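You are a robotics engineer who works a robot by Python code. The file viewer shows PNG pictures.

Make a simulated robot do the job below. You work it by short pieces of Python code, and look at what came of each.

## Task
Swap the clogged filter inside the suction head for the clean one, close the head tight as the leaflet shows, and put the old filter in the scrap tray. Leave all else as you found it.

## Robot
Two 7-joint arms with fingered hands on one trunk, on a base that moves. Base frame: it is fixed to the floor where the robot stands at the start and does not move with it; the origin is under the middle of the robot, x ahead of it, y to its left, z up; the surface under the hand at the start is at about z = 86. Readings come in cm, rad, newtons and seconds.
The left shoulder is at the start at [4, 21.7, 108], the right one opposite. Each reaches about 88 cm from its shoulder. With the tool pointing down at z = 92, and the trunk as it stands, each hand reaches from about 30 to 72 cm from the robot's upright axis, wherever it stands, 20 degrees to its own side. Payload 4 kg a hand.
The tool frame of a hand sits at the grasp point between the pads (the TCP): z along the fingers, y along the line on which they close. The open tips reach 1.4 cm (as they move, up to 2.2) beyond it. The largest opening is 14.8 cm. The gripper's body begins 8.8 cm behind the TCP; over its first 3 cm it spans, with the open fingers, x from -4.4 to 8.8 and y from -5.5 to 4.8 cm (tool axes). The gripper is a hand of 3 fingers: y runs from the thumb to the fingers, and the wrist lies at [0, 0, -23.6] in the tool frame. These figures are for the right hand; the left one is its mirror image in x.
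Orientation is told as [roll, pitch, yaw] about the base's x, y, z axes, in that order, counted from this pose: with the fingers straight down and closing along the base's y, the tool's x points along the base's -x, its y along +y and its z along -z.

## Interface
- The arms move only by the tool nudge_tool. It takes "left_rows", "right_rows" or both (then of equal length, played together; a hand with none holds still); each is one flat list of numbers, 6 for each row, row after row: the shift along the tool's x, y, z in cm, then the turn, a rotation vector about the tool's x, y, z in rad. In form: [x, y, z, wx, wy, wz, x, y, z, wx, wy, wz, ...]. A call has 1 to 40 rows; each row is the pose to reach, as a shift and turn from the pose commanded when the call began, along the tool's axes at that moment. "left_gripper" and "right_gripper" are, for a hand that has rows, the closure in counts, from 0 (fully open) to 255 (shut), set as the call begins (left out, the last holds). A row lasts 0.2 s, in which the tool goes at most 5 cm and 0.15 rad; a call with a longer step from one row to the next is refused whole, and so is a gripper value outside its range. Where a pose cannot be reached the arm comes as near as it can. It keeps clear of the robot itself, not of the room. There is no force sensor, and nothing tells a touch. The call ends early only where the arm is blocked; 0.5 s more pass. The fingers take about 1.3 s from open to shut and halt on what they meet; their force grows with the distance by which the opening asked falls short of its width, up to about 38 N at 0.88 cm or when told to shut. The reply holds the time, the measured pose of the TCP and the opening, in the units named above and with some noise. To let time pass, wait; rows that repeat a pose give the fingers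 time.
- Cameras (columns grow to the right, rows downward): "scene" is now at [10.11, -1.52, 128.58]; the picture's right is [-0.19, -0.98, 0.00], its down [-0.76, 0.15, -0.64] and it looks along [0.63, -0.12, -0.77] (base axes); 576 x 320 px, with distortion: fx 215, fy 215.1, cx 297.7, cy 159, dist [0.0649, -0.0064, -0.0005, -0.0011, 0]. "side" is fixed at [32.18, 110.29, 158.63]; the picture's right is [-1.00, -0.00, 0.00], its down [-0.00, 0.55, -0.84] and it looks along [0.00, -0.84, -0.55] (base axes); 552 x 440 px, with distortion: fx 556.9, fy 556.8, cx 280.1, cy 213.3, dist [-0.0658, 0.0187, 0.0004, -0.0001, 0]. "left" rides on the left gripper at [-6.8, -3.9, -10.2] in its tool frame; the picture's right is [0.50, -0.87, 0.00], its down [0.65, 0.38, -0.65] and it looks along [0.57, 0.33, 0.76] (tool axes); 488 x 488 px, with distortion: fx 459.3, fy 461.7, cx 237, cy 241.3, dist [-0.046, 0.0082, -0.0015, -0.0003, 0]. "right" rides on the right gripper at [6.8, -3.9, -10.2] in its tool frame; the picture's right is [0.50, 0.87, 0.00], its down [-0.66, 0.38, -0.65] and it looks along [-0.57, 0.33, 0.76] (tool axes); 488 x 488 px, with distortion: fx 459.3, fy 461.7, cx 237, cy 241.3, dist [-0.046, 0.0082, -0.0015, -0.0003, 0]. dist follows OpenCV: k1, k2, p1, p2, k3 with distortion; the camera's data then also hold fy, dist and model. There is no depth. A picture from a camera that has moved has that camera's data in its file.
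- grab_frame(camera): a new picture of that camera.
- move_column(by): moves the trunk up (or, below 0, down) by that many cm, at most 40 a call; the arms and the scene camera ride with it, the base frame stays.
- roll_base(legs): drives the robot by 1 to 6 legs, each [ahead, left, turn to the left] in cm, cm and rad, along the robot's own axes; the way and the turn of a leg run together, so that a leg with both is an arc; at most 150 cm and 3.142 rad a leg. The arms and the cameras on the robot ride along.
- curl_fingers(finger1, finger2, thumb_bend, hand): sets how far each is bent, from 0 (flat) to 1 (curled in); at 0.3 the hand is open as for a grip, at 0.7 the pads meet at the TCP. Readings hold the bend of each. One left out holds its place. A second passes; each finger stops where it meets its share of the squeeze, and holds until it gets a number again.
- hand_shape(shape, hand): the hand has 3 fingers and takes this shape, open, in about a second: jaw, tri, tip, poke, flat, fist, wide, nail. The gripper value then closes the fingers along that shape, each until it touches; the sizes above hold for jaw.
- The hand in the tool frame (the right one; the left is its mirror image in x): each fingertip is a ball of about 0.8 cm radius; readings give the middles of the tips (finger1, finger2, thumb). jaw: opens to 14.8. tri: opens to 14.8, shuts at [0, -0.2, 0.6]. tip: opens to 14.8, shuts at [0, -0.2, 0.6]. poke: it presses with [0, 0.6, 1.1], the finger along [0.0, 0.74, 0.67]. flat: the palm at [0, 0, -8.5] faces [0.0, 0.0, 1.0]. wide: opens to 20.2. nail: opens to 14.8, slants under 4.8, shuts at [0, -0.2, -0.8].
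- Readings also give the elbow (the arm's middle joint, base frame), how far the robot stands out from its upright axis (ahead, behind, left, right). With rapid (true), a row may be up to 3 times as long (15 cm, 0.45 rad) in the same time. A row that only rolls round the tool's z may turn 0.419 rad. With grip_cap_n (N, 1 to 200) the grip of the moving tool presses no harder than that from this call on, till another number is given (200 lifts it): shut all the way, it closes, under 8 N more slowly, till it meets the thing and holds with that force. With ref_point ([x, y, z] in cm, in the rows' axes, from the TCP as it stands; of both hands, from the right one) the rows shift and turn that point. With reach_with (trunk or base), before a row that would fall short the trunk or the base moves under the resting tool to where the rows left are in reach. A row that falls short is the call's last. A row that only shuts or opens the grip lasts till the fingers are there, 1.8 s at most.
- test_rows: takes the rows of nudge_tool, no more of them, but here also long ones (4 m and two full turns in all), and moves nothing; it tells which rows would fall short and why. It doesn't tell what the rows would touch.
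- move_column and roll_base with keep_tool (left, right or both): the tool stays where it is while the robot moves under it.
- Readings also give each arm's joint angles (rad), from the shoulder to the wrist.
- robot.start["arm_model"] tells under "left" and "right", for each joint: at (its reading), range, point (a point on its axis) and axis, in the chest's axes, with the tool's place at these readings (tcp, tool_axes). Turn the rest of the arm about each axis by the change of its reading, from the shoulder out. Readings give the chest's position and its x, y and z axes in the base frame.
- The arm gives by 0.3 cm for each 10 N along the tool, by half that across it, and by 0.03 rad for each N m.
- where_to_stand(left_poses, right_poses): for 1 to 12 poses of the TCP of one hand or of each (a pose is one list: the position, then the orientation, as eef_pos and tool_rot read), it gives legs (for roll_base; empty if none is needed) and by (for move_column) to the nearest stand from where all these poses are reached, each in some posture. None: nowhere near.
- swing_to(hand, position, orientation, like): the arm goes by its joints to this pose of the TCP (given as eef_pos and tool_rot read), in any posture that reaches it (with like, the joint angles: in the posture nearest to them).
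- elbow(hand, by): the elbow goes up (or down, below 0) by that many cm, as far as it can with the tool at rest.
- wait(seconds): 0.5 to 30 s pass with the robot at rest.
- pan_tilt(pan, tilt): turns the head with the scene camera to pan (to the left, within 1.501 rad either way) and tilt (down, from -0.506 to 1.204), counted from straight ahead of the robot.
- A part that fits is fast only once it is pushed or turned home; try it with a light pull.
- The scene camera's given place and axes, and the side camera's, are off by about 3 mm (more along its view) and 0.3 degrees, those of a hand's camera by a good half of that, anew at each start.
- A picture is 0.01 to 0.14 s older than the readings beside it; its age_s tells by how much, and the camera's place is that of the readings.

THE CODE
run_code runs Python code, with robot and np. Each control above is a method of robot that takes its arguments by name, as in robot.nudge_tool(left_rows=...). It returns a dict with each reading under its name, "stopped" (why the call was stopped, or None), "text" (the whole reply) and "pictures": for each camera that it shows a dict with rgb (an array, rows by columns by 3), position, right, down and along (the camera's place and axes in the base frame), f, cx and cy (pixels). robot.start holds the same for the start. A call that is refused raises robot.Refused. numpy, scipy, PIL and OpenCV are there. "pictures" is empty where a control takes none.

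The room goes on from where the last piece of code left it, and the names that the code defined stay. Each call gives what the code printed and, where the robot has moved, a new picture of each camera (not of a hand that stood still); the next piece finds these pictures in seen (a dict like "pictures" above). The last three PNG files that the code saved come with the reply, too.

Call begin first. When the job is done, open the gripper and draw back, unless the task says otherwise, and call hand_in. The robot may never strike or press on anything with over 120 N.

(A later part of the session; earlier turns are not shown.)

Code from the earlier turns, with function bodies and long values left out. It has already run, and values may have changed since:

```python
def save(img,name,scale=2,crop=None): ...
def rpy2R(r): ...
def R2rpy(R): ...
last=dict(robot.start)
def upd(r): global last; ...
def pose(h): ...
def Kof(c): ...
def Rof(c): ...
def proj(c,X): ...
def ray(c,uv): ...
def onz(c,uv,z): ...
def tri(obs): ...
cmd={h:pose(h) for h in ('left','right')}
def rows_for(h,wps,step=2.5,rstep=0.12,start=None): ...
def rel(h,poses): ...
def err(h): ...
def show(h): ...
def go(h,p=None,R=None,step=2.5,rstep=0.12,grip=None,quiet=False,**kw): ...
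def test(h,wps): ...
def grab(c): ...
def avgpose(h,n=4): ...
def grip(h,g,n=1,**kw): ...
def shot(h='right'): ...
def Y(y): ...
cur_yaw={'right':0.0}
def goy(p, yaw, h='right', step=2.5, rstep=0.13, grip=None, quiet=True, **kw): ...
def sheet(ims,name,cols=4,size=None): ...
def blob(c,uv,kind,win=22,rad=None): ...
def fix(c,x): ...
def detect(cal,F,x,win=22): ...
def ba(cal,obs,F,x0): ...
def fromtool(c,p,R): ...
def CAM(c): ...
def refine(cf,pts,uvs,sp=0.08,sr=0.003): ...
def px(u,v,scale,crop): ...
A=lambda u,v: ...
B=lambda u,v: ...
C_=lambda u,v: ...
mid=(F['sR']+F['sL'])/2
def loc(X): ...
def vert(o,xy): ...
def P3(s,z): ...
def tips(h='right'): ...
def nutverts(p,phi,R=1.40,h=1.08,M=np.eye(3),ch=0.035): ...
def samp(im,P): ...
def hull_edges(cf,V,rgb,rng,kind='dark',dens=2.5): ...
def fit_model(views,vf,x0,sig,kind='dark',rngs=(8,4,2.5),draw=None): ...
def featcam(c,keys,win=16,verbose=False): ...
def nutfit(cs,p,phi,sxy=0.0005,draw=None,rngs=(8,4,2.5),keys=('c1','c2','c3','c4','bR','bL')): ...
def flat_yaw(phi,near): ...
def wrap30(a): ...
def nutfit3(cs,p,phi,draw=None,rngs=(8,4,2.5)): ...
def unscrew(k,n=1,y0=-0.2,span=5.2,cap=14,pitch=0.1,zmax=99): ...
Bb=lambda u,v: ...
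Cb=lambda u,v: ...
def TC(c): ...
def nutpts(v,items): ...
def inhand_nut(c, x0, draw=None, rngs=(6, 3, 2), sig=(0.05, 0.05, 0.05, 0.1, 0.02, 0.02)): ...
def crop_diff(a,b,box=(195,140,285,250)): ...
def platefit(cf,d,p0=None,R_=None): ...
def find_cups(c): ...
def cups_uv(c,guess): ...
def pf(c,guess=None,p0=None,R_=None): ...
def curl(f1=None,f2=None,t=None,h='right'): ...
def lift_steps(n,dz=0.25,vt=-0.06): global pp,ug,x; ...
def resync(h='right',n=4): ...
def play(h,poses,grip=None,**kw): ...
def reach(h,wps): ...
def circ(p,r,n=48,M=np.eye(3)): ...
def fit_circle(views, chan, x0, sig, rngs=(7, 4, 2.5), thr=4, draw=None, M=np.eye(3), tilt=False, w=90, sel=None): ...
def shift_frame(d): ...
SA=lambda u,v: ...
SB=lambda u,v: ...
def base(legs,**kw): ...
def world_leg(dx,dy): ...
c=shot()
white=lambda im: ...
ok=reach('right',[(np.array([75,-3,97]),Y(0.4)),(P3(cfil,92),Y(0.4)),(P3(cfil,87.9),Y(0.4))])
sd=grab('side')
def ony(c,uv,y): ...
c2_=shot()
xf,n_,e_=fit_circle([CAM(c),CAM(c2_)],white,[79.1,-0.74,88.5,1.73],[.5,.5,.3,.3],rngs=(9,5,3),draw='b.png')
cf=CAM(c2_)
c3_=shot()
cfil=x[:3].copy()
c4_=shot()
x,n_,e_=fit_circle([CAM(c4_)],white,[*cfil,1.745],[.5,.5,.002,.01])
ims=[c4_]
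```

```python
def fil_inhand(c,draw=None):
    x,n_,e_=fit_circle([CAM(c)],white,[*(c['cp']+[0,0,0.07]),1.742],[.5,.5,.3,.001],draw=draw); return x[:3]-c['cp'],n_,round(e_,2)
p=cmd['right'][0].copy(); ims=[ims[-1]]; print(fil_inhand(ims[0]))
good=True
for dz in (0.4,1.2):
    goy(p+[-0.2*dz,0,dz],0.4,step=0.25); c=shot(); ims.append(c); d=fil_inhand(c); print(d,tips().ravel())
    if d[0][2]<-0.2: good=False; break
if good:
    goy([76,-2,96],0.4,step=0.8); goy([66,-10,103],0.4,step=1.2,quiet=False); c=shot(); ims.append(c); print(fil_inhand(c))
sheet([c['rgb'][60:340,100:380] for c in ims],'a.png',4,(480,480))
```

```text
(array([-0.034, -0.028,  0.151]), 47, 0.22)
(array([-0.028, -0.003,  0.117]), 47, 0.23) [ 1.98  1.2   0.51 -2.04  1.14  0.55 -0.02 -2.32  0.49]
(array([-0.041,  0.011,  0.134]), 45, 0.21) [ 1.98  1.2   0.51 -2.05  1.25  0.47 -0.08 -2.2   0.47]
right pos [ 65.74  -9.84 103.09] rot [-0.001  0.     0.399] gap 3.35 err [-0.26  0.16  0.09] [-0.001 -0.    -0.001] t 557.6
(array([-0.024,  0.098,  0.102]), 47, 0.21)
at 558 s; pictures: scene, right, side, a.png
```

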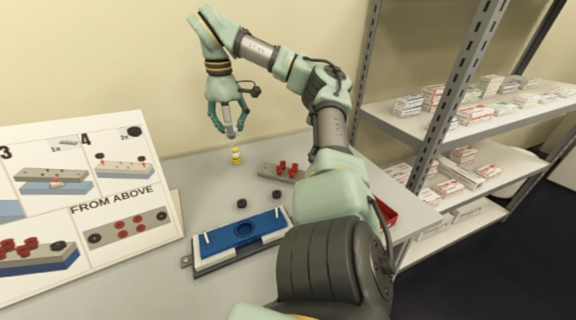

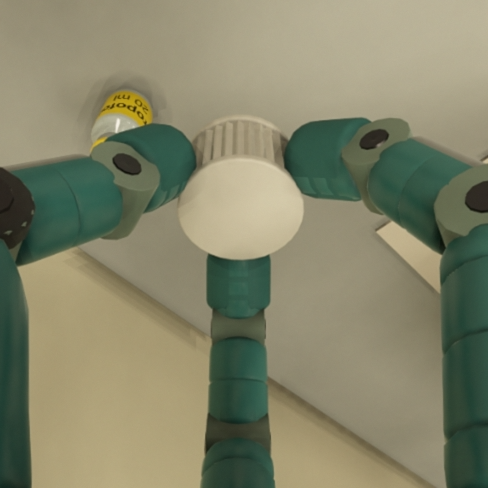

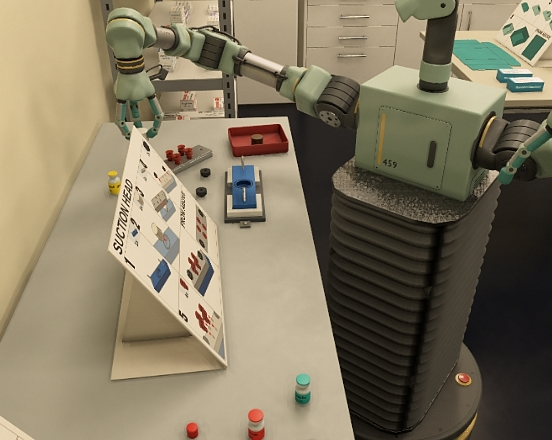

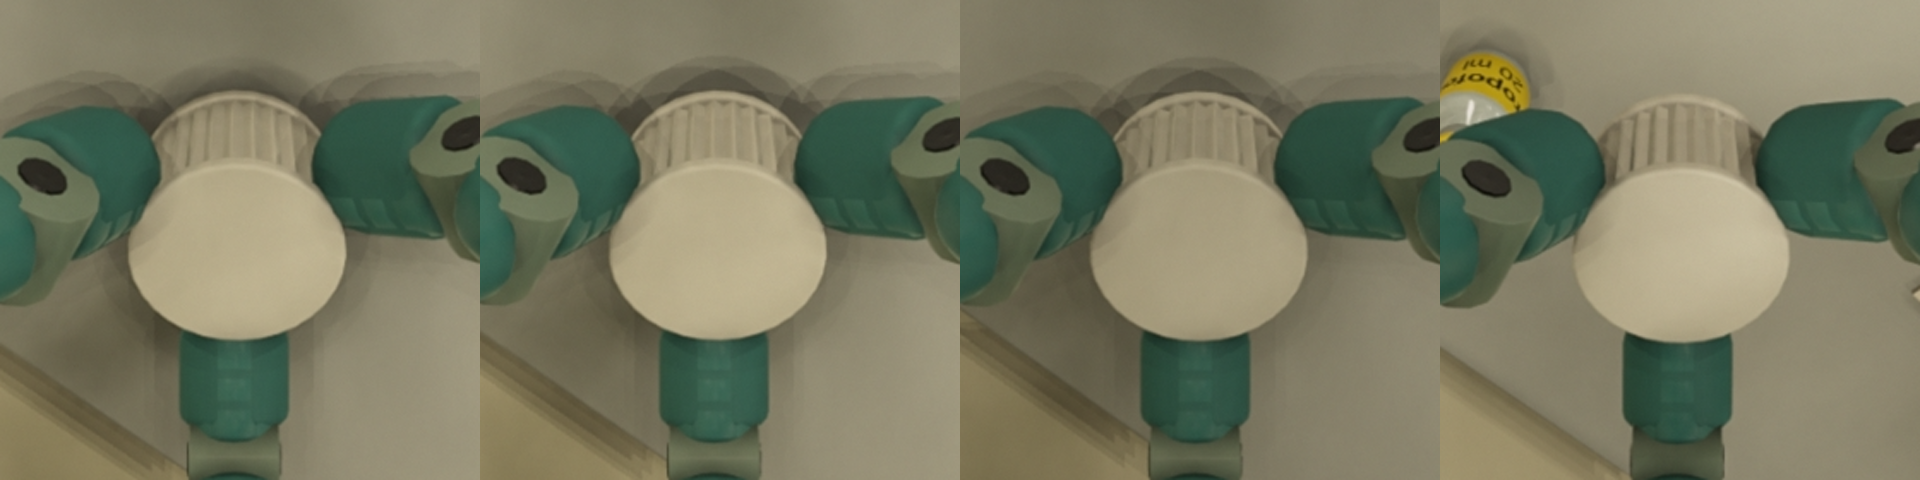

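```python
r=base([world_leg(-3.3,-2)],keep_tool='right')
assert not r.get('stopped') and 'cut short' not in r
resync(n=1); cur_yaw['right']=R2rpy(cmd['right'][1])[2]
goy([60,-13,102],0.4,step=1.2); print(last['right_joint angles'])
r=base([[0,0,-0.45]],keep_tool='right')
assert not r.get('stopped') and 'cut short' not in r
resync(n=1); cur_yaw['right']=R2rpy(cmd['right'][1])[2]
goy([48,-14,101],0.4,step=1.2); print(last['right_joint angles'])
r=base([[0,0,-last['robot x, y, heading'][2]]],keep_tool='right')
```

```text
{'time_s': 559.2, 'left_eef_pos': [-12.83, 37.91, 116.97], 'left_elbow': [-37.27, 33.11, 127.63], 'right_eef_pos': [65.99, -9.81, 103.07], 'right_tool_rot': [-0.001, 0.0, 0.399], 'right_joint angles': [2.447, 1.239, -2.154, 1.311, -2.306, 2.412, 1.211], 'right_elbow': [48.27, -29.99, 117.67], 'robot x, y, heading': [-5.14, -8.86, 0.94], 'stands out': [47.6, 27.6, 58.2, 64.1], 'chest position': [-4.74, -8.48, 107.81]}
[]
resync [ 66.01  -9.89 103.08] [ 0.001 -0.002  0.398] [0. 0. 0.]
[2.651, 1.415, -2.211, 1.651, -2.477, 2.627, 1.246]
{'time_s': 565.7, 'left_eef_pos': [8.24, 36.68, 117.1], 'left_elbow': [-16.15, 43.04, 127.62], 'right_eef_pos': [59.85, -13.14, 102.15], 'right_tool_rot': [-0.001, 0.004, 0.401], 'right_joint angles': [2.07, 0.756, -1.876, 1.278, -1.977, 2.133, 1.415], 'right_elbow': [42.15, -34.37, 121.05], 'robot x, y, heading': [-5.25, -8.93, 0.489], 'stands out': [61.6, 27.6, 58.4, 52.0], 'chest position': [-4.67, -8.59, 107.95]}
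[]
resync [ 60.01 -13.13 102.05] [0.001 0.004 0.4  ] [0. 0. 0.]
[2.087, 0.939, -1.74, 1.85, -1.953, 2.145, 1.831]
{'time_s': 574.2, 'left_eef_pos': [28.08, 25.17, 117.01], 'left_elbow': [9.51, 42.23, 127.47], 'right_eef_pos': [47.89, -14.26, 100.92], 'right_tool_rot': [-0.007, 0.002, 0.393], 'right_joint angles': [1.963, 0.269, -1.674, 1.37, -1.885, 2.03, 1.593], 'right_elbow': [32.3, -37.3, 121.81], 'robot x, y, heading': [-5.08, -9.06, -0.004], 'stands out': [58.7, 27.6, 58.6, 35.2], 'chest position': [-4.69, -8.67, 107.91]}
[]
at 574 s; pictures: scene, right, left, side
```

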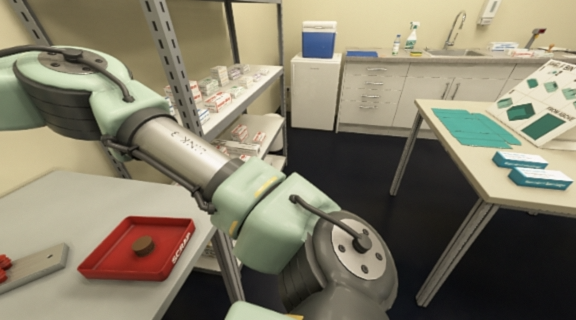

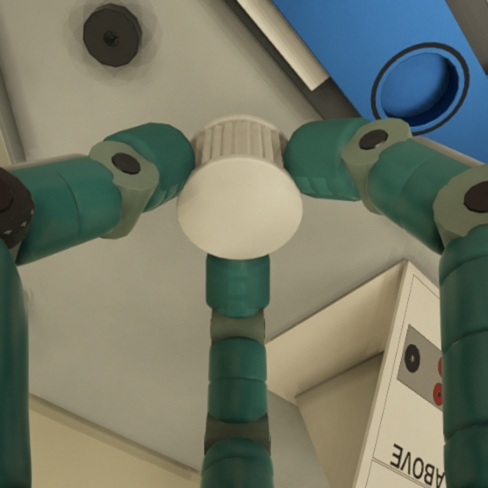

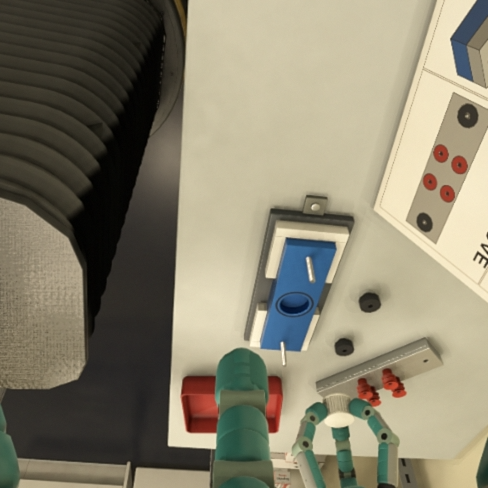

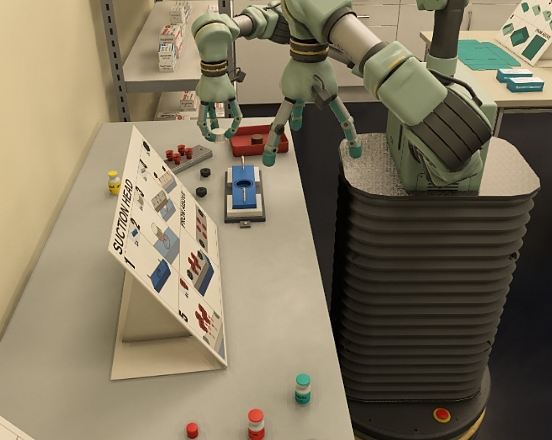

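```python
xb,yb_,_=last['robot x, y, heading']
r=base([world_leg(-0.3-xb,0-yb_)],keep_tool='right')
upd(robot.pan_tilt(pan=-0.19,tilt=0.75))
resync(n=2); cur_yaw['right']=R2rpy(cmd['right'][1])[2]
bv=[]
for y in (0.0,1.1,2.2,3.2,4.2):
    goy(P3(mid,99.5),y,step=1.5,quiet=False); bv.append(shot()); print(fil_inhand(bv[-1]))
sheet([c['rgb'] for c in bv],'a.png',3,(650,650))
ringch=lambda im:-im[...,2]*(im[...,2]>im[...,0])
for c in bv: print(fit_circle([CAM(c)],ringch,[mid[0],mid[1],89.74,2.318],[.5,.5,.002,.002],rngs=(8,5,3,2)))
```

```text
{'time_s': 577.1, 'left_eef_pos': [32.77, 33.98, 117.13], 'left_elbow': [14.29, 51.32, 127.81], 'right_eef_pos': [47.85, -14.41, 100.93], 'right_tool_rot': [-0.005, 0.002, 0.391], 'right_joint angles': [1.998, 0.553, -1.665, 1.7, -1.881, 2.037, 1.641], 'right_elbow': [33.31, -38.2, 121.26], 'robot x, y, heading': [-0.04, 0.15, -0.004], 'stands out': [53.9, 27.6, 58.5, 45.0], 'chest position': [0.04, 0.18, 108.1]}
[]
resync [ 48.07 -14.22 100.7 ] [-0.003  0.002  0.39 ] [0. 0. 0.]
right pos [41.56 -8.17 99.56] rot [ 0.001 -0.005  0.007] gap 3.31 err [-0.292 -0.229  0.06 ] [ 0.001 -0.005  0.007] t 581.6
(array([0.017, 0.066, 0.095]), 38, 0.21)
right pos [41.59 -8.15 99.6 ] rot [-0.002  0.003  1.104] gap 3.32 err [-0.262 -0.209  0.1  ] [-0.004 -0.     0.004] t 583.9
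(array([ 0.048, -0.138,  0.392]), 25, 0.83)
right pos [41.56 -8.21 99.56] rot [-0.001  0.007  2.203] gap 3.32 err [-0.292 -0.269  0.06 ] [-0.005 -0.005  0.003] t 586.3
(array([-0.138,  0.026,  0.025]), 48, 0.26)
right pos [41.6  -8.15 99.57] rot [ 0.001 -0.001 -3.079] gap 3.32 err [-0.252 -0.209  0.07 ] [-0.001  0.001  0.004] t 588.5
(array([-0.074, -0.077,  0.029]), 50, 0.31)
right pos [41.62 -8.01 99.55] rot [ 0.002 -0.001 -2.083] gap 3.32 err [-0.232 -0.069  0.05 ] [-0.002 -0.001  0.   ] t 590.6
(array([ 0.023, -0.081,  0.078]), 46, 0.41)
(array([41.897, -7.792, 89.74 ,  2.314]), 60, 0.2180958224242972)
(array([41.896, -7.746, 89.74 ,  2.316]), 59, 0.21650978717500424)
(array([41.851, -7.682, 89.74 ,  2.318]), 61, 0.012319302485195787)
(array([41.858, -7.806, 89.74 ,  2.316]), 62, 0.24299418116786303)
(array([41.904, -7.864, 89.74 ,  2.317]), 62, 0.010147589557303905)
at 591 s; pictures: scene, right, left, side, a.png
```

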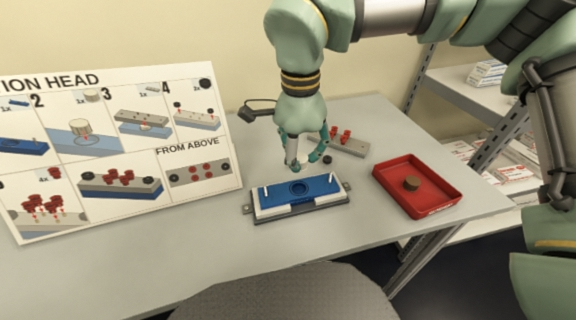

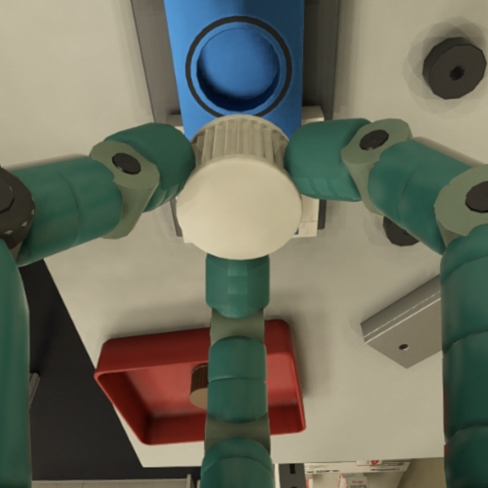

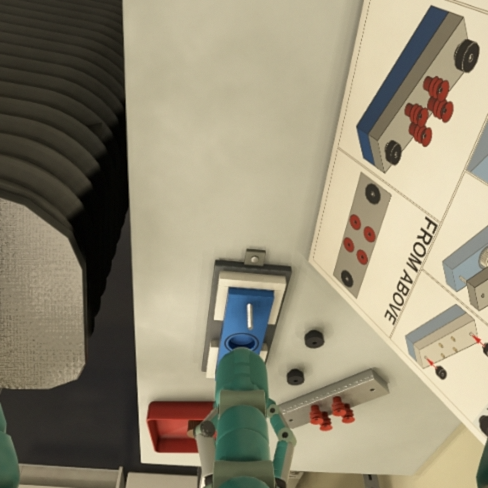

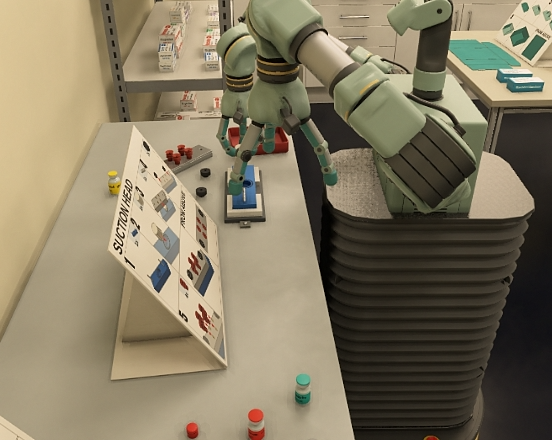

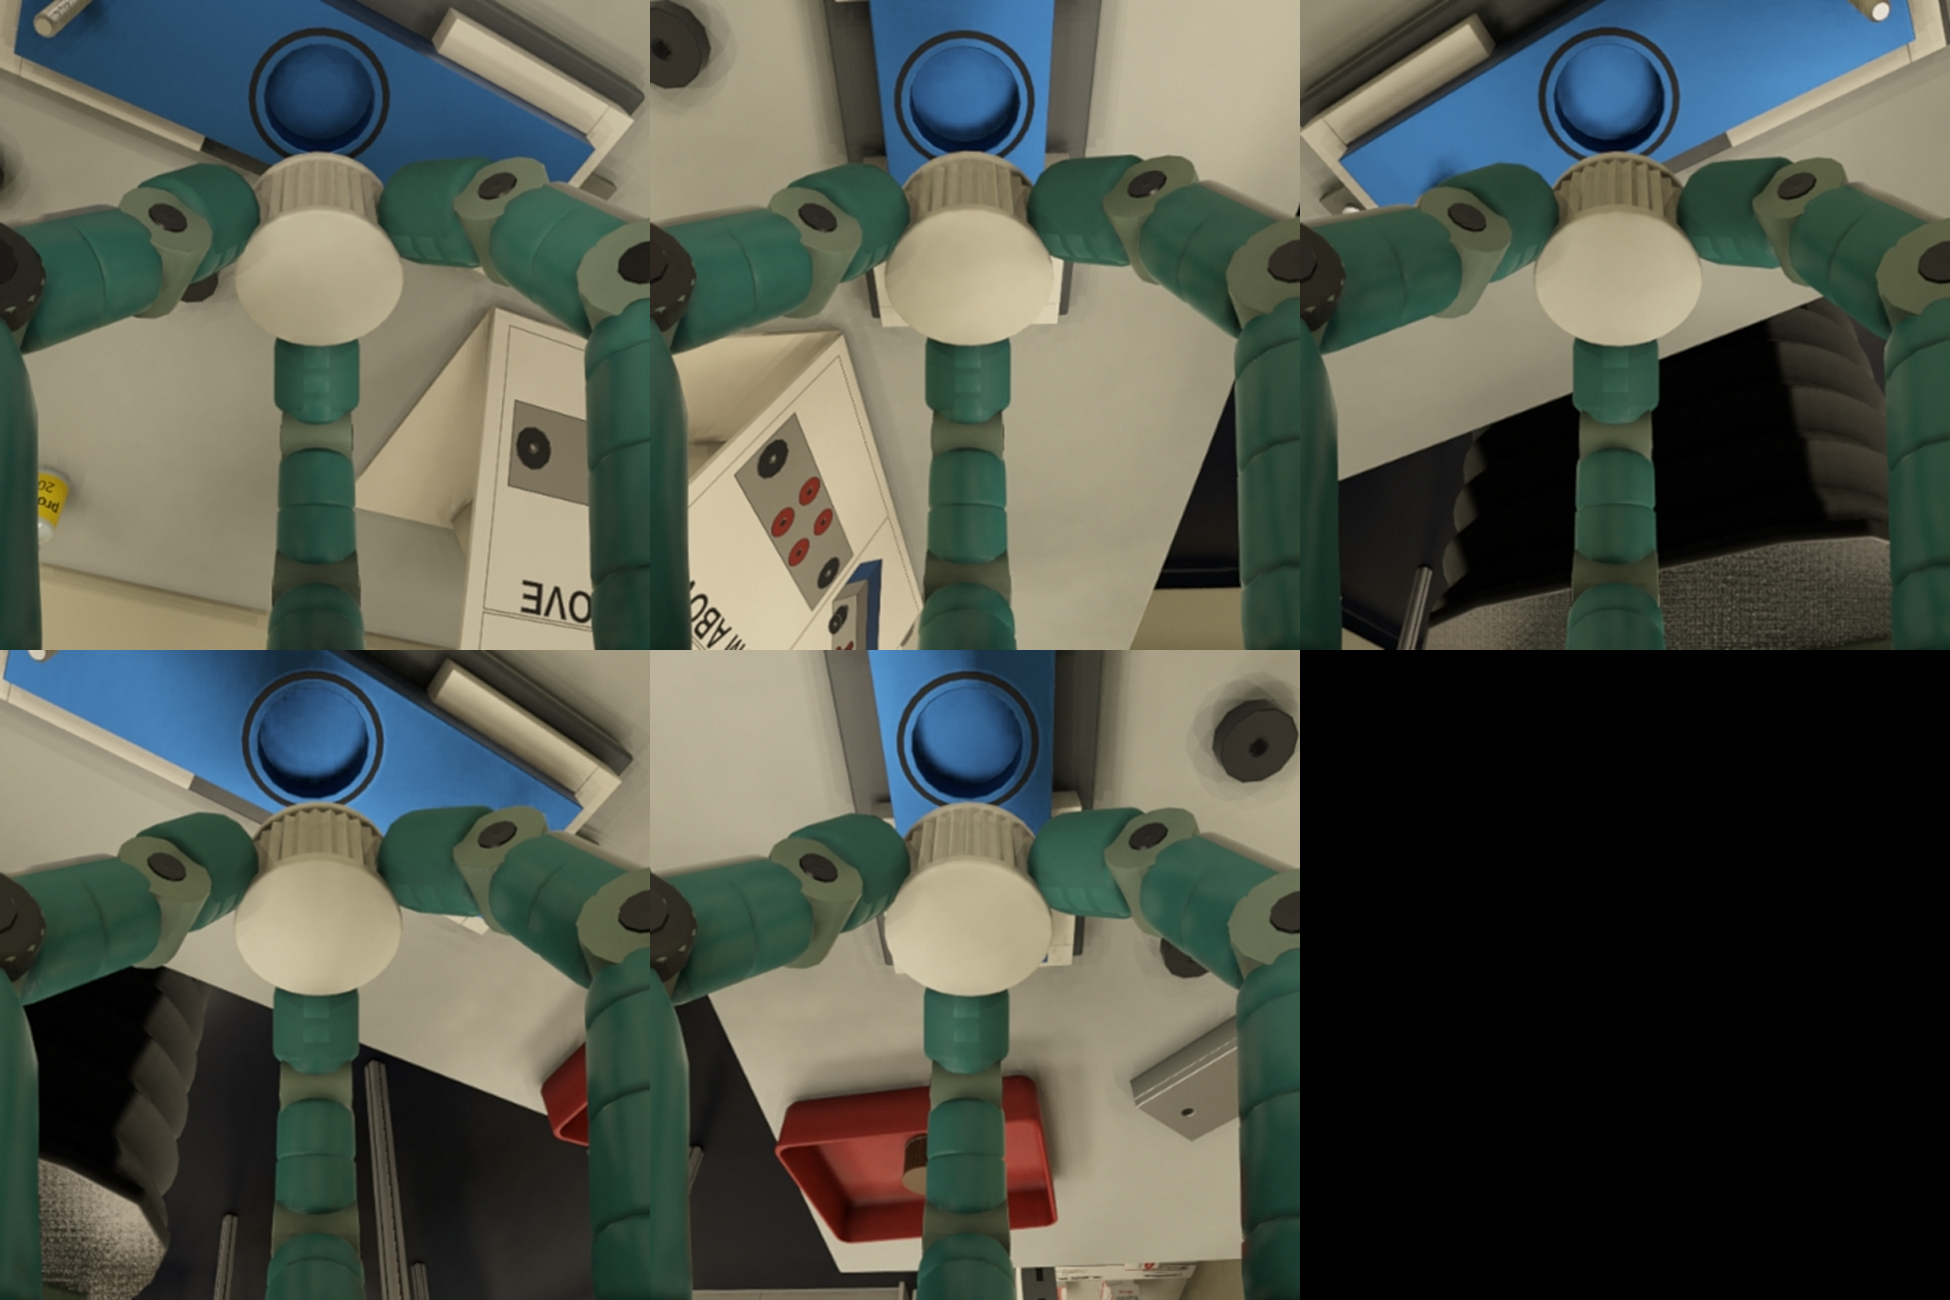

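```python
V=[CAM(c) for c in bv]
x,n_,e_=fit_circle(V,ringch,[41.88,-7.78,89.74,2.318],[.5,.5,.5,.002],rngs=(5,3,2)); print(x,n_,e_)
ringc=np.array([41.861,-7.933,89.737])
d=ringc-x[:3]; print('shift',d); shift_frame(d)
for c in bv: c['cp']=c['cp']+d
V=[CAM(c) for c in bv]
print('pocket',fit_circle(V,lambda im:-im[...,2],[*ringc,1.82],[.05,.05,.002,.2],rngs=(3,2),sel=lambda n:n[1]>0.2,draw='b.png'))
goy(P3(ringc,95),2.2,step=1); c=shot()
def fil_pose(c,draw=None):
    cf=CAM(c)
    xt,n1,e1=fit_circle([cf],white,[*(c['cp']+[0,0,0.07]),1.742],[.5,.5,.3,.001])
    xb,n2,e2=fit_circle([cf],lambda im:im[...,0],[xt[0],xt[1],xt[2]-2.45,1.742],[.3,.3,.001,.001],sel=lambda n:n[1]<-0.5,rngs=(5,3,2),draw=draw)
    return xt[:3],xb[:3],(n1,round(e1,2),n2,round(e2,2))
xt,xb,q=fil_pose(c,'a.png'); print(xt-c['cp'],xb-c['cp'],q)
print(fit_circle([CAM(c)],ringch,[*ringc,2.318],[.5,.5,.002,.002],rngs=(5,3,2),sel=lambda n:n[1]<0.3))
save(c['rgb'],'c.png',4,(120,40,360,280))
```

```text
[41.893 -7.789 89.845  2.301] 302 0.2758819072610995
shift [-0.032 -0.144 -0.108]
pocket (array([41.843, -7.945, 89.737,  1.805]), 159, 0.48441038980553314)
[-0.128 -0.013  0.043] [-0.081 -0.033 -2.407] (49, 0.21, 23, 0.19)
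(array([41.933, -7.917, 89.737,  2.317]), 37, 0.20882337087028574)
at 594 s; pictures: scene, right, side, b.png, a.png, c.png
```

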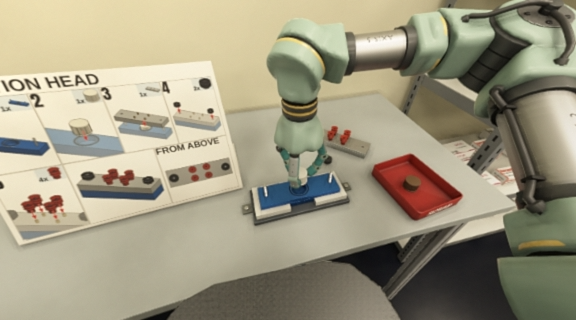

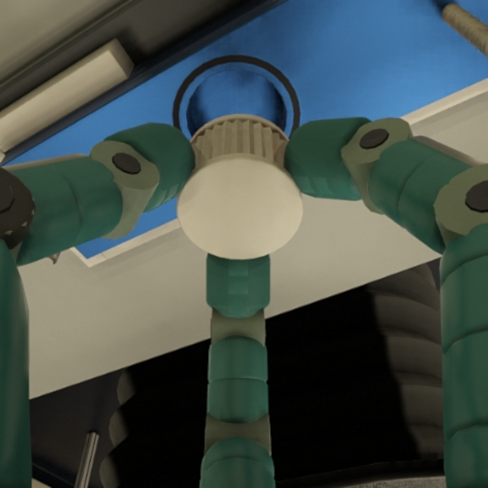

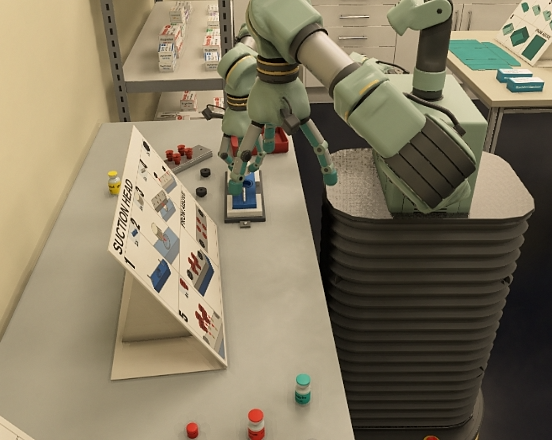

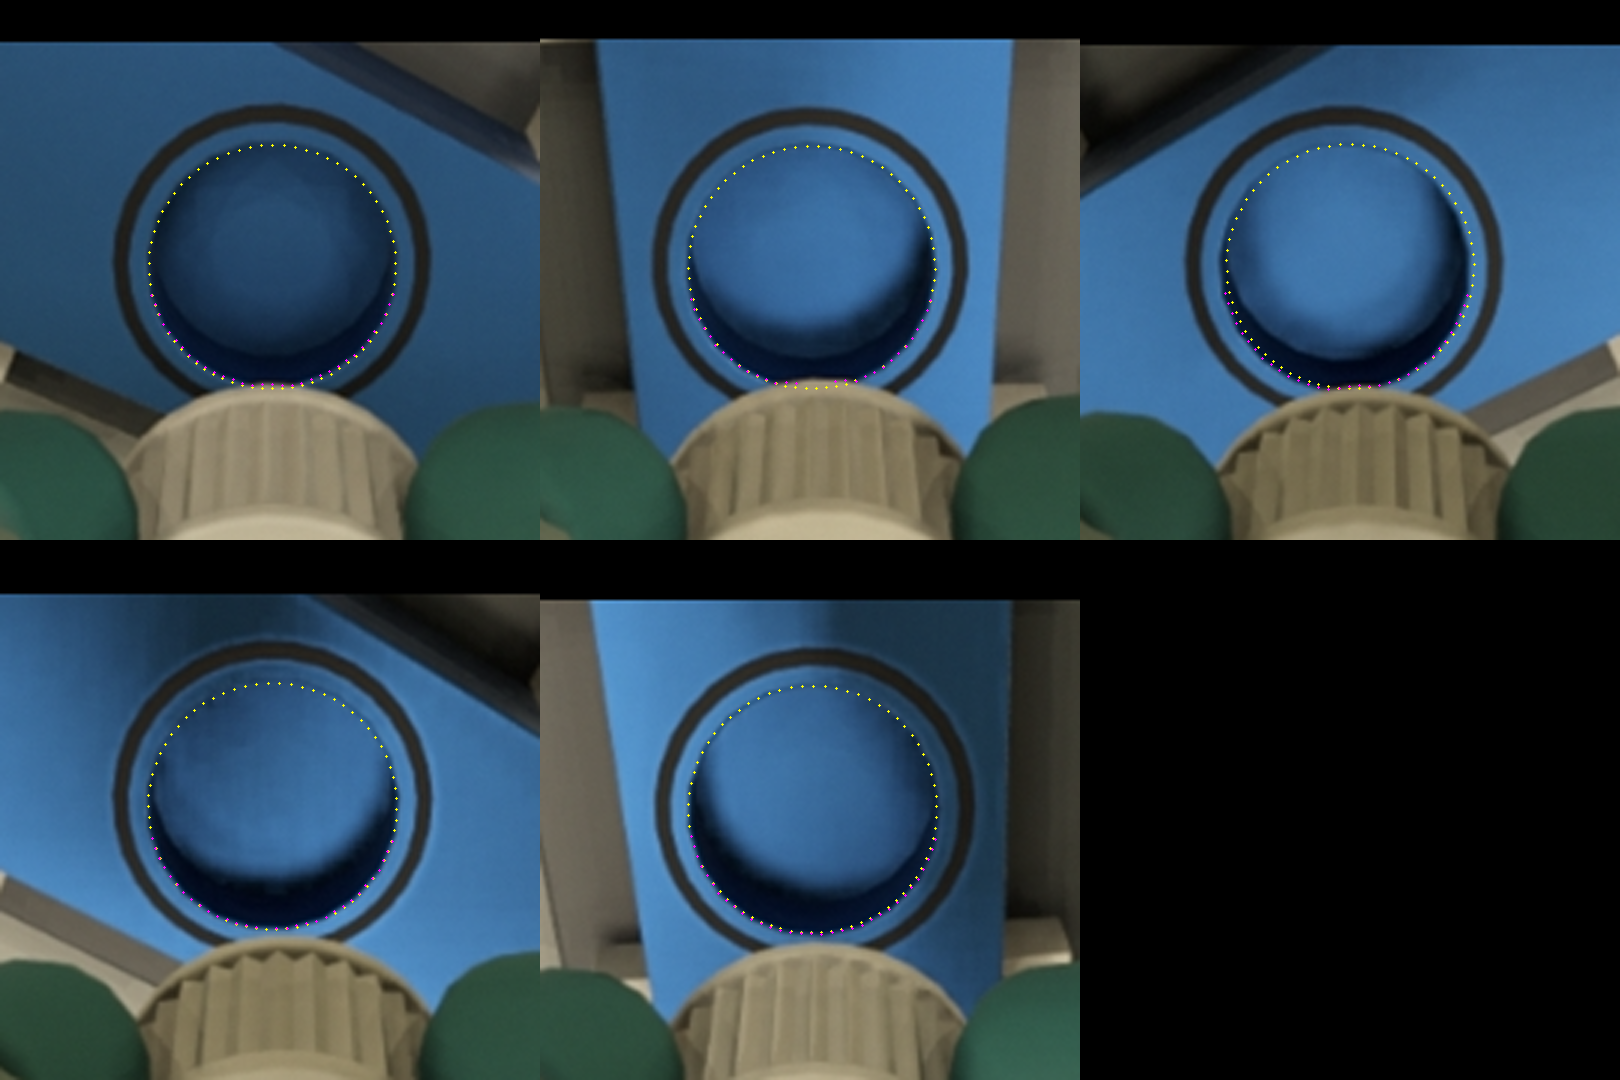

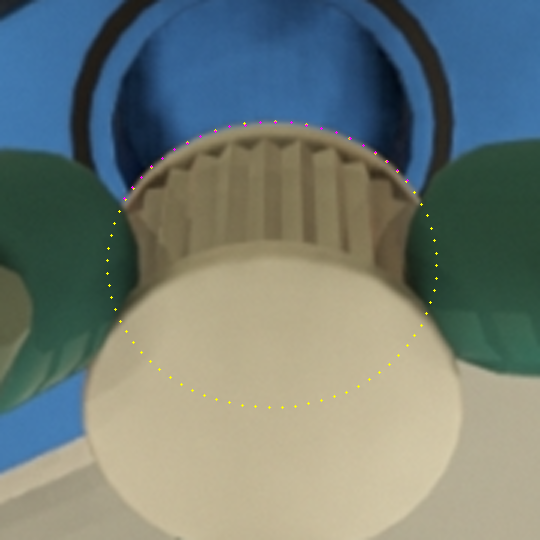

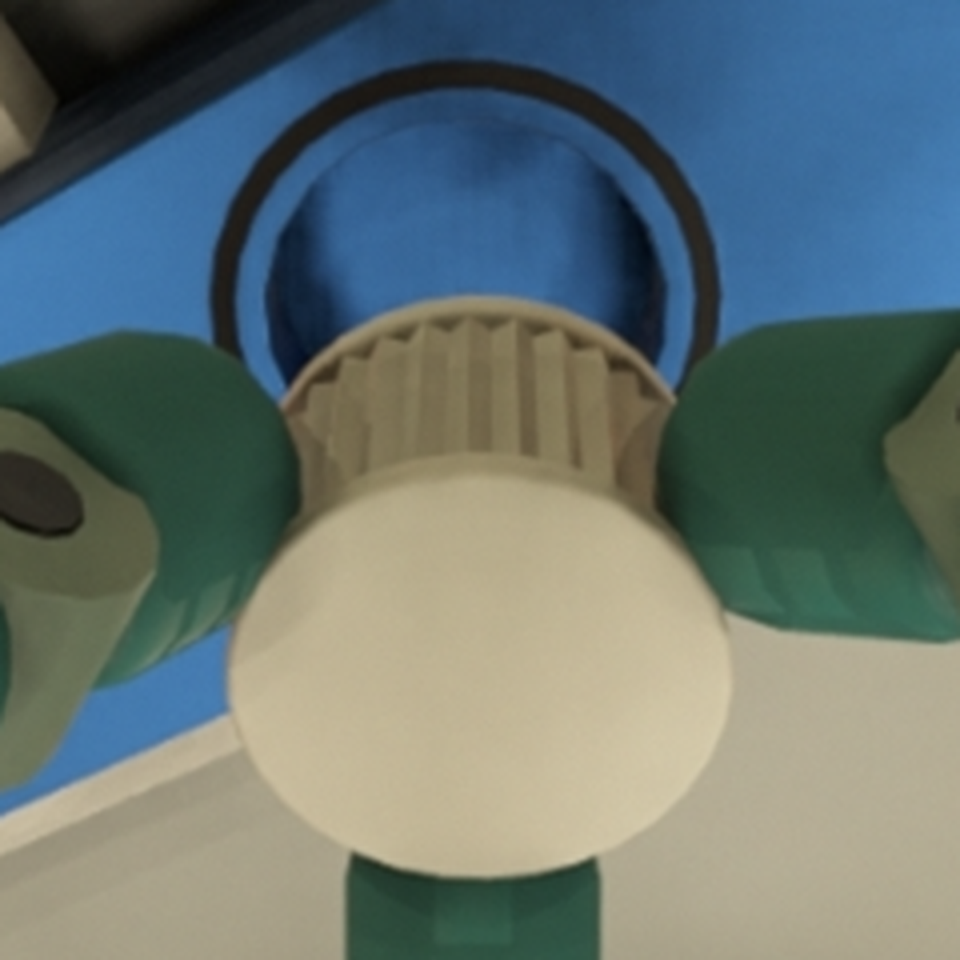

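```python
pp=P3(ringc,92.5)+[0.1,0.03,0]
for it in range(3):
    goy(pp,2.2,step=0.5); c=shot(); xt,xb,q=fil_pose(c)
    xr_,n_,e_=fit_circle([CAM(c)],ringch,[*ringc,2.318],[.5,.5,.002,.002],rngs=(5,3,2),sel=lambda n:n[1]<-0.2,draw='a.png')
    d=xr_[:2]-xb[:2]; print(pp,xt-c['cp'],xb,q,'ring',xr_,n_,'d',d,err('right')[0])
    if np.linalg.norm(d)<0.035: break
    pp=pp+np.r_[0.8*d,0]
save(c['rgb'],'c.png',4,(120,40,360,280))
```

```text
[41.961 -7.903 92.5  ] [-0.103 -0.019  0.078] [41.892 -7.942 90.128] (48, 0.2, 22, 0.03) ring [41.98  -7.96  89.737  2.318] 24 d [ 0.087 -0.018] [-0.221 -0.037  0.31 ]
[42.031 -7.917 92.5  ] [-0.103 -0.02   0.08 ] [41.965 -7.956 90.13 ] (46, 0.23, 23, 0.0) ring [41.979 -7.963 89.737  2.318] 24 d [ 0.015 -0.008] [-0.211  0.057  0.28 ]
at 596 s; pictures: scene, right, side, a.png, c.png
```

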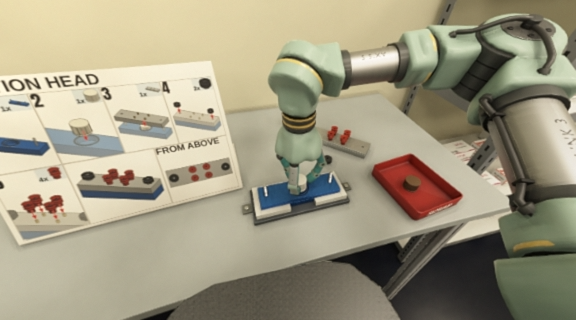

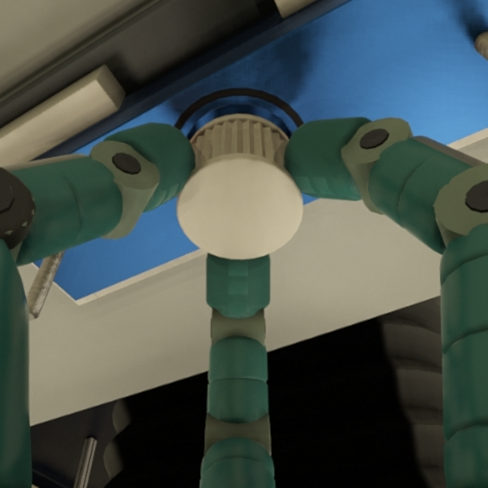

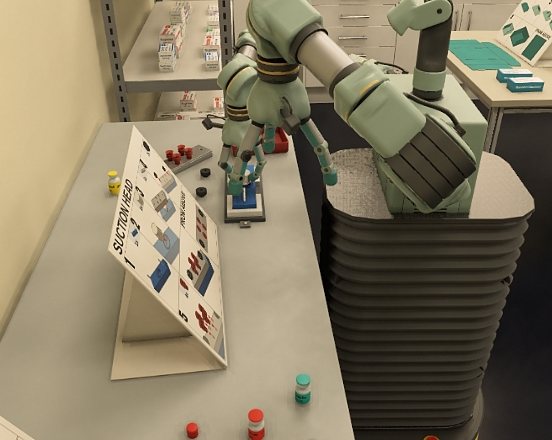

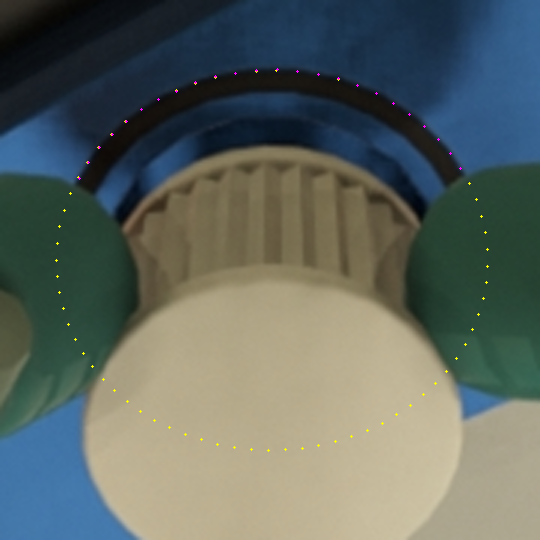

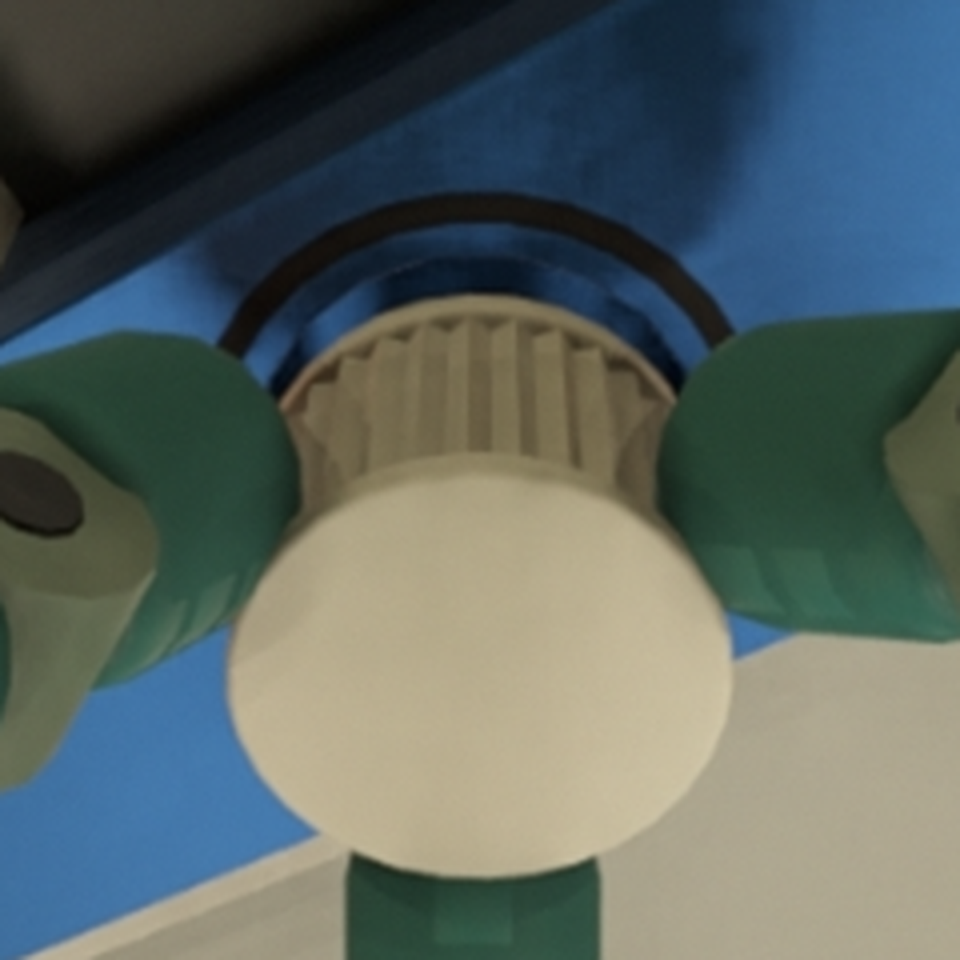

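```python
vs=[c]
for y in (4.3,2.2,0.1):
    goy(pp,y,rstep=0.12); c=shot(); vs.append(c)
    xr_,n_,e_=fit_circle([CAM(c)],ringch,[*ringc,2.318],[.5,.5,.002,.002],rngs=(5,3,2),sel=lambda n:n[1]<-0.2); print(y,xr_,n_,err('right')[0],fil_pose(c)[1]-c['cp'])
xj,n_,e_=fit_circle([CAM(c) for c in vs],ringch,[*ringc,2.318],[.5,.5,.5,.0002],rngs=(5,3,2),sel=lambda n:n[1]<-0.2); print(xj,n_,e_)
```

```text
4.3 [41.865 -7.882 89.737  2.318] 25 [-0.191  0.057  0.32 ] [ 0.074 -0.012 -2.319]
2.2 [41.964 -7.973 89.737  2.318] 24 [-0.211  0.067  0.24 ] [-0.081 -0.05  -2.396]
0.1 [41.845 -8.    89.737  2.318] 26 [-0.201  0.047  0.3  ] [-0.012  0.07  -2.344]
[41.896 -7.948 89.545  2.318] 99 0.25941649667199285
at 609 s; pictures: scene, right, side
```

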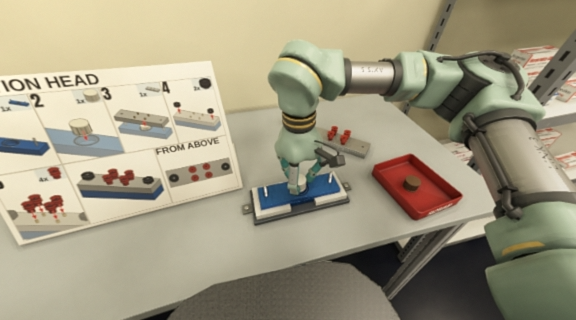

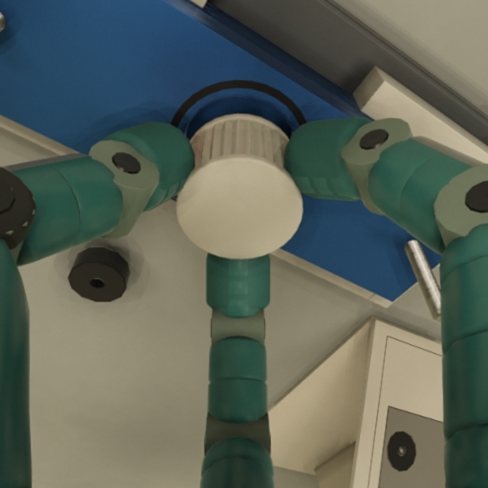

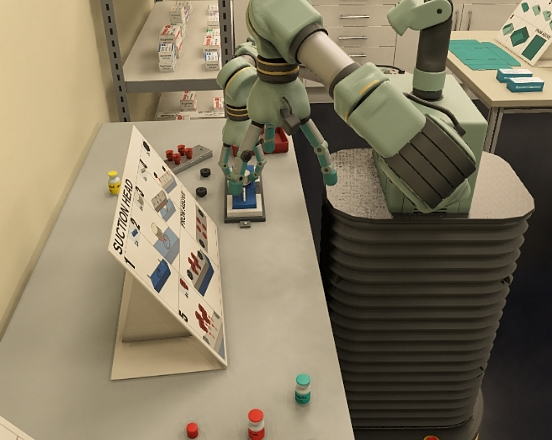

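```python
shift_frame(ringc-xj[:3])
pp=P3(ringc,92.5)+[0.013,-0.074,0]; ims=[]
def ringfit(c): return fit_circle([CAM(c)],ringch,[*ringc,2.318],[.5,.5,.002,.002],rngs=(5,3,2),sel=lambda n:n[1]<-0.2)[0][:2]-ringc[:2]
for z in (92.4,92.2,92.05,91.9,91.7,91.5,91.3,91.1):
    goy(P3(pp,z),0.1,step=0.1); c=shot(); ims.append(c); d=fil_inhand(c); print(z,ringfit(c),d,err('right')[0])
    if err('right')[0][2]>0.33 or d[0][2]>0.35: break
sheet([c['rgb'][60:280,130:350] for c in ims],'a.png',4,(480,480))
```

```text
92.4 [-0.067 -0.008] (array([-0.002,  0.089,  0.12 ]), 46, 0.05) [-0.204  0.007  0.09 ]
92.2 [-0.032  0.045] (array([-0.014,  0.059,  0.128]), 46, 0.23) [-0.154 -0.113 -0.08 ]
92.05 [-0.03   0.021] (array([-0.018,  0.06 ,  0.137]), 45, 0.01) [-0.094 -0.033  0.08 ]
91.9 [-0.033  0.004] (array([-0.019,  0.059,  0.139]), 45, 0.01) [-0.094 -0.043  0.13 ]
91.7 [-0.004 -0.012] (array([-0.018,  0.06 ,  0.138]), 45, 0.22) [-0.144  0.087  0.06 ]
91.5 [-0.067 -0.016] (array([-0.02 ,  0.057,  0.143]), 45, 0.2) [-0.124  0.097  0.2  ]
91.3 [-0.031  0.064] (array([-0.02 ,  0.055,  0.147]), 45, 0.22) [-0.024 -0.103  0.13 ]
91.1 [-0.016  0.015] (array([-0.025,  0.051,  0.155]), 45, 0.04) [-0.124 -0.003  0.14 ]
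at 615 s; pictures: scene, right, side, a.png
```

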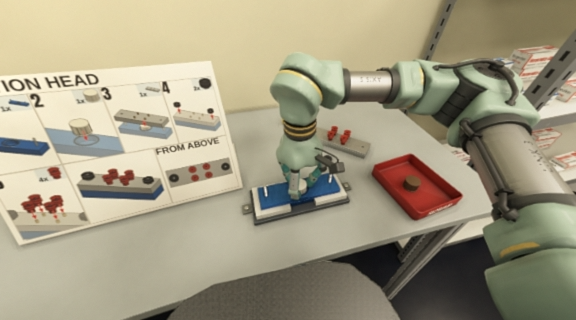

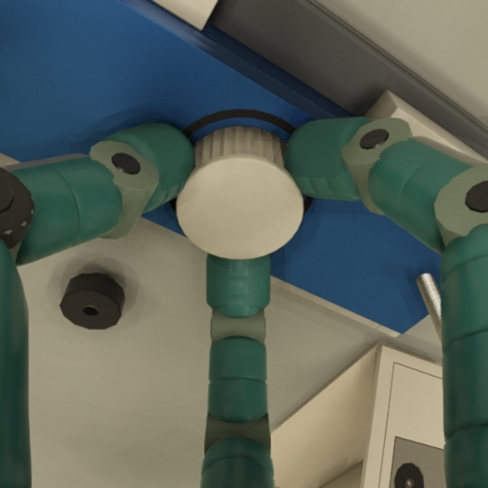

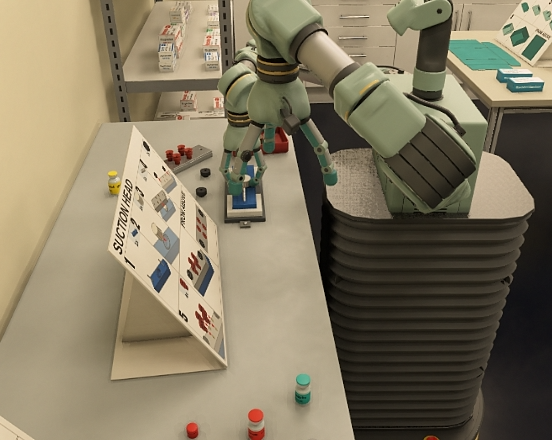

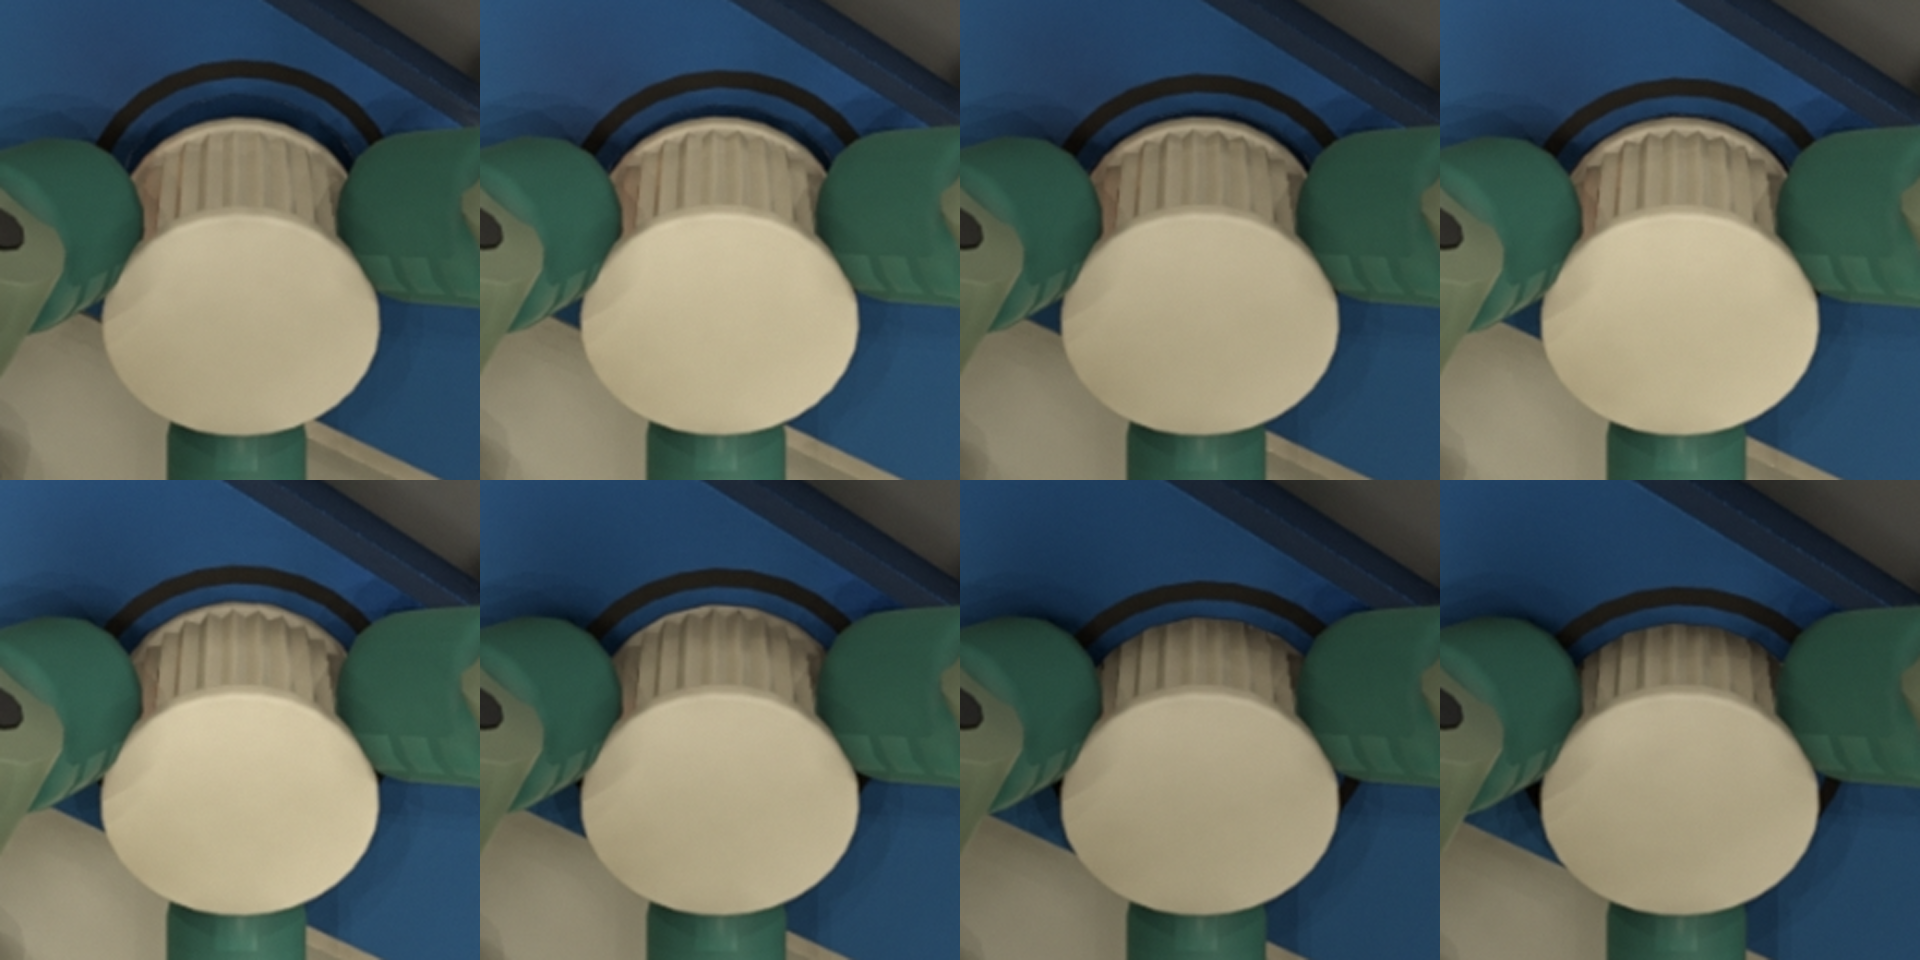

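```python
for z in (90.95,90.8):
    goy(P3(pp,z),0.1,step=0.1); c=shot(); d=fil_inhand(c); print(z,ringfit(c),d,err('right')[0],tips().ravel())
    if err('right')[0][2]>0.3 or d[0][2]>0.35: break
goy(P3(pp,91.05),0.1,step=0.2) if False else None
grip('right',165,3); goy(P3(ringc,96.5),0.1,step=0.8); grip('right',30,3)
bv=[]
for y in (0.0,1.1,2.2,3.2,4.2):
    goy(P3(ringc,96.5),y); bv.append(shot())
V=[CAM(c) for c in bv]
xo,n_,e_=fit_circle(V,ringch,[*ringc,2.318],[.3,.3,.3,.0003],sel=lambda n:n[1]<0.4,rngs=(5,3,2)); print('ring',xo,n_,e_)
xf,n_,e_=fit_circle(V,lambda im:im[...,0],[*ringc[:2],91.05,1.735,0,0],[.3,.3,.5,.0003,.1,.1],draw='b.png'); print('filter',xf,n_,e_,xf[:3]-xo[:3])
```

```text
90.95 [-0.066 -0.026] (array([-0.029,  0.045,  0.161]), 45, 0.03) [-0.134 -0.003  0.29 ] [ 2.05  1.19  0.5  -1.96  1.17  0.51 -0.08 -2.2   0.47]
90.8 [-0.109 -0.082] (array([-0.029,  0.034,  0.17 ]), 45, 0.23) [-0.144  0.007  0.43 ] [ 2.05  1.19  0.5  -1.96  1.17  0.51 -0.08 -2.2   0.47]
ring [41.912 -7.925 89.888  2.318] 216 0.717861999468681
filter [41.82  -8.046 91.162  1.735  0.006 -0.001] 360 0.738720570605434 [-0.092 -0.121  1.274]
at 632 s; pictures: scene, right, side, b.png
```

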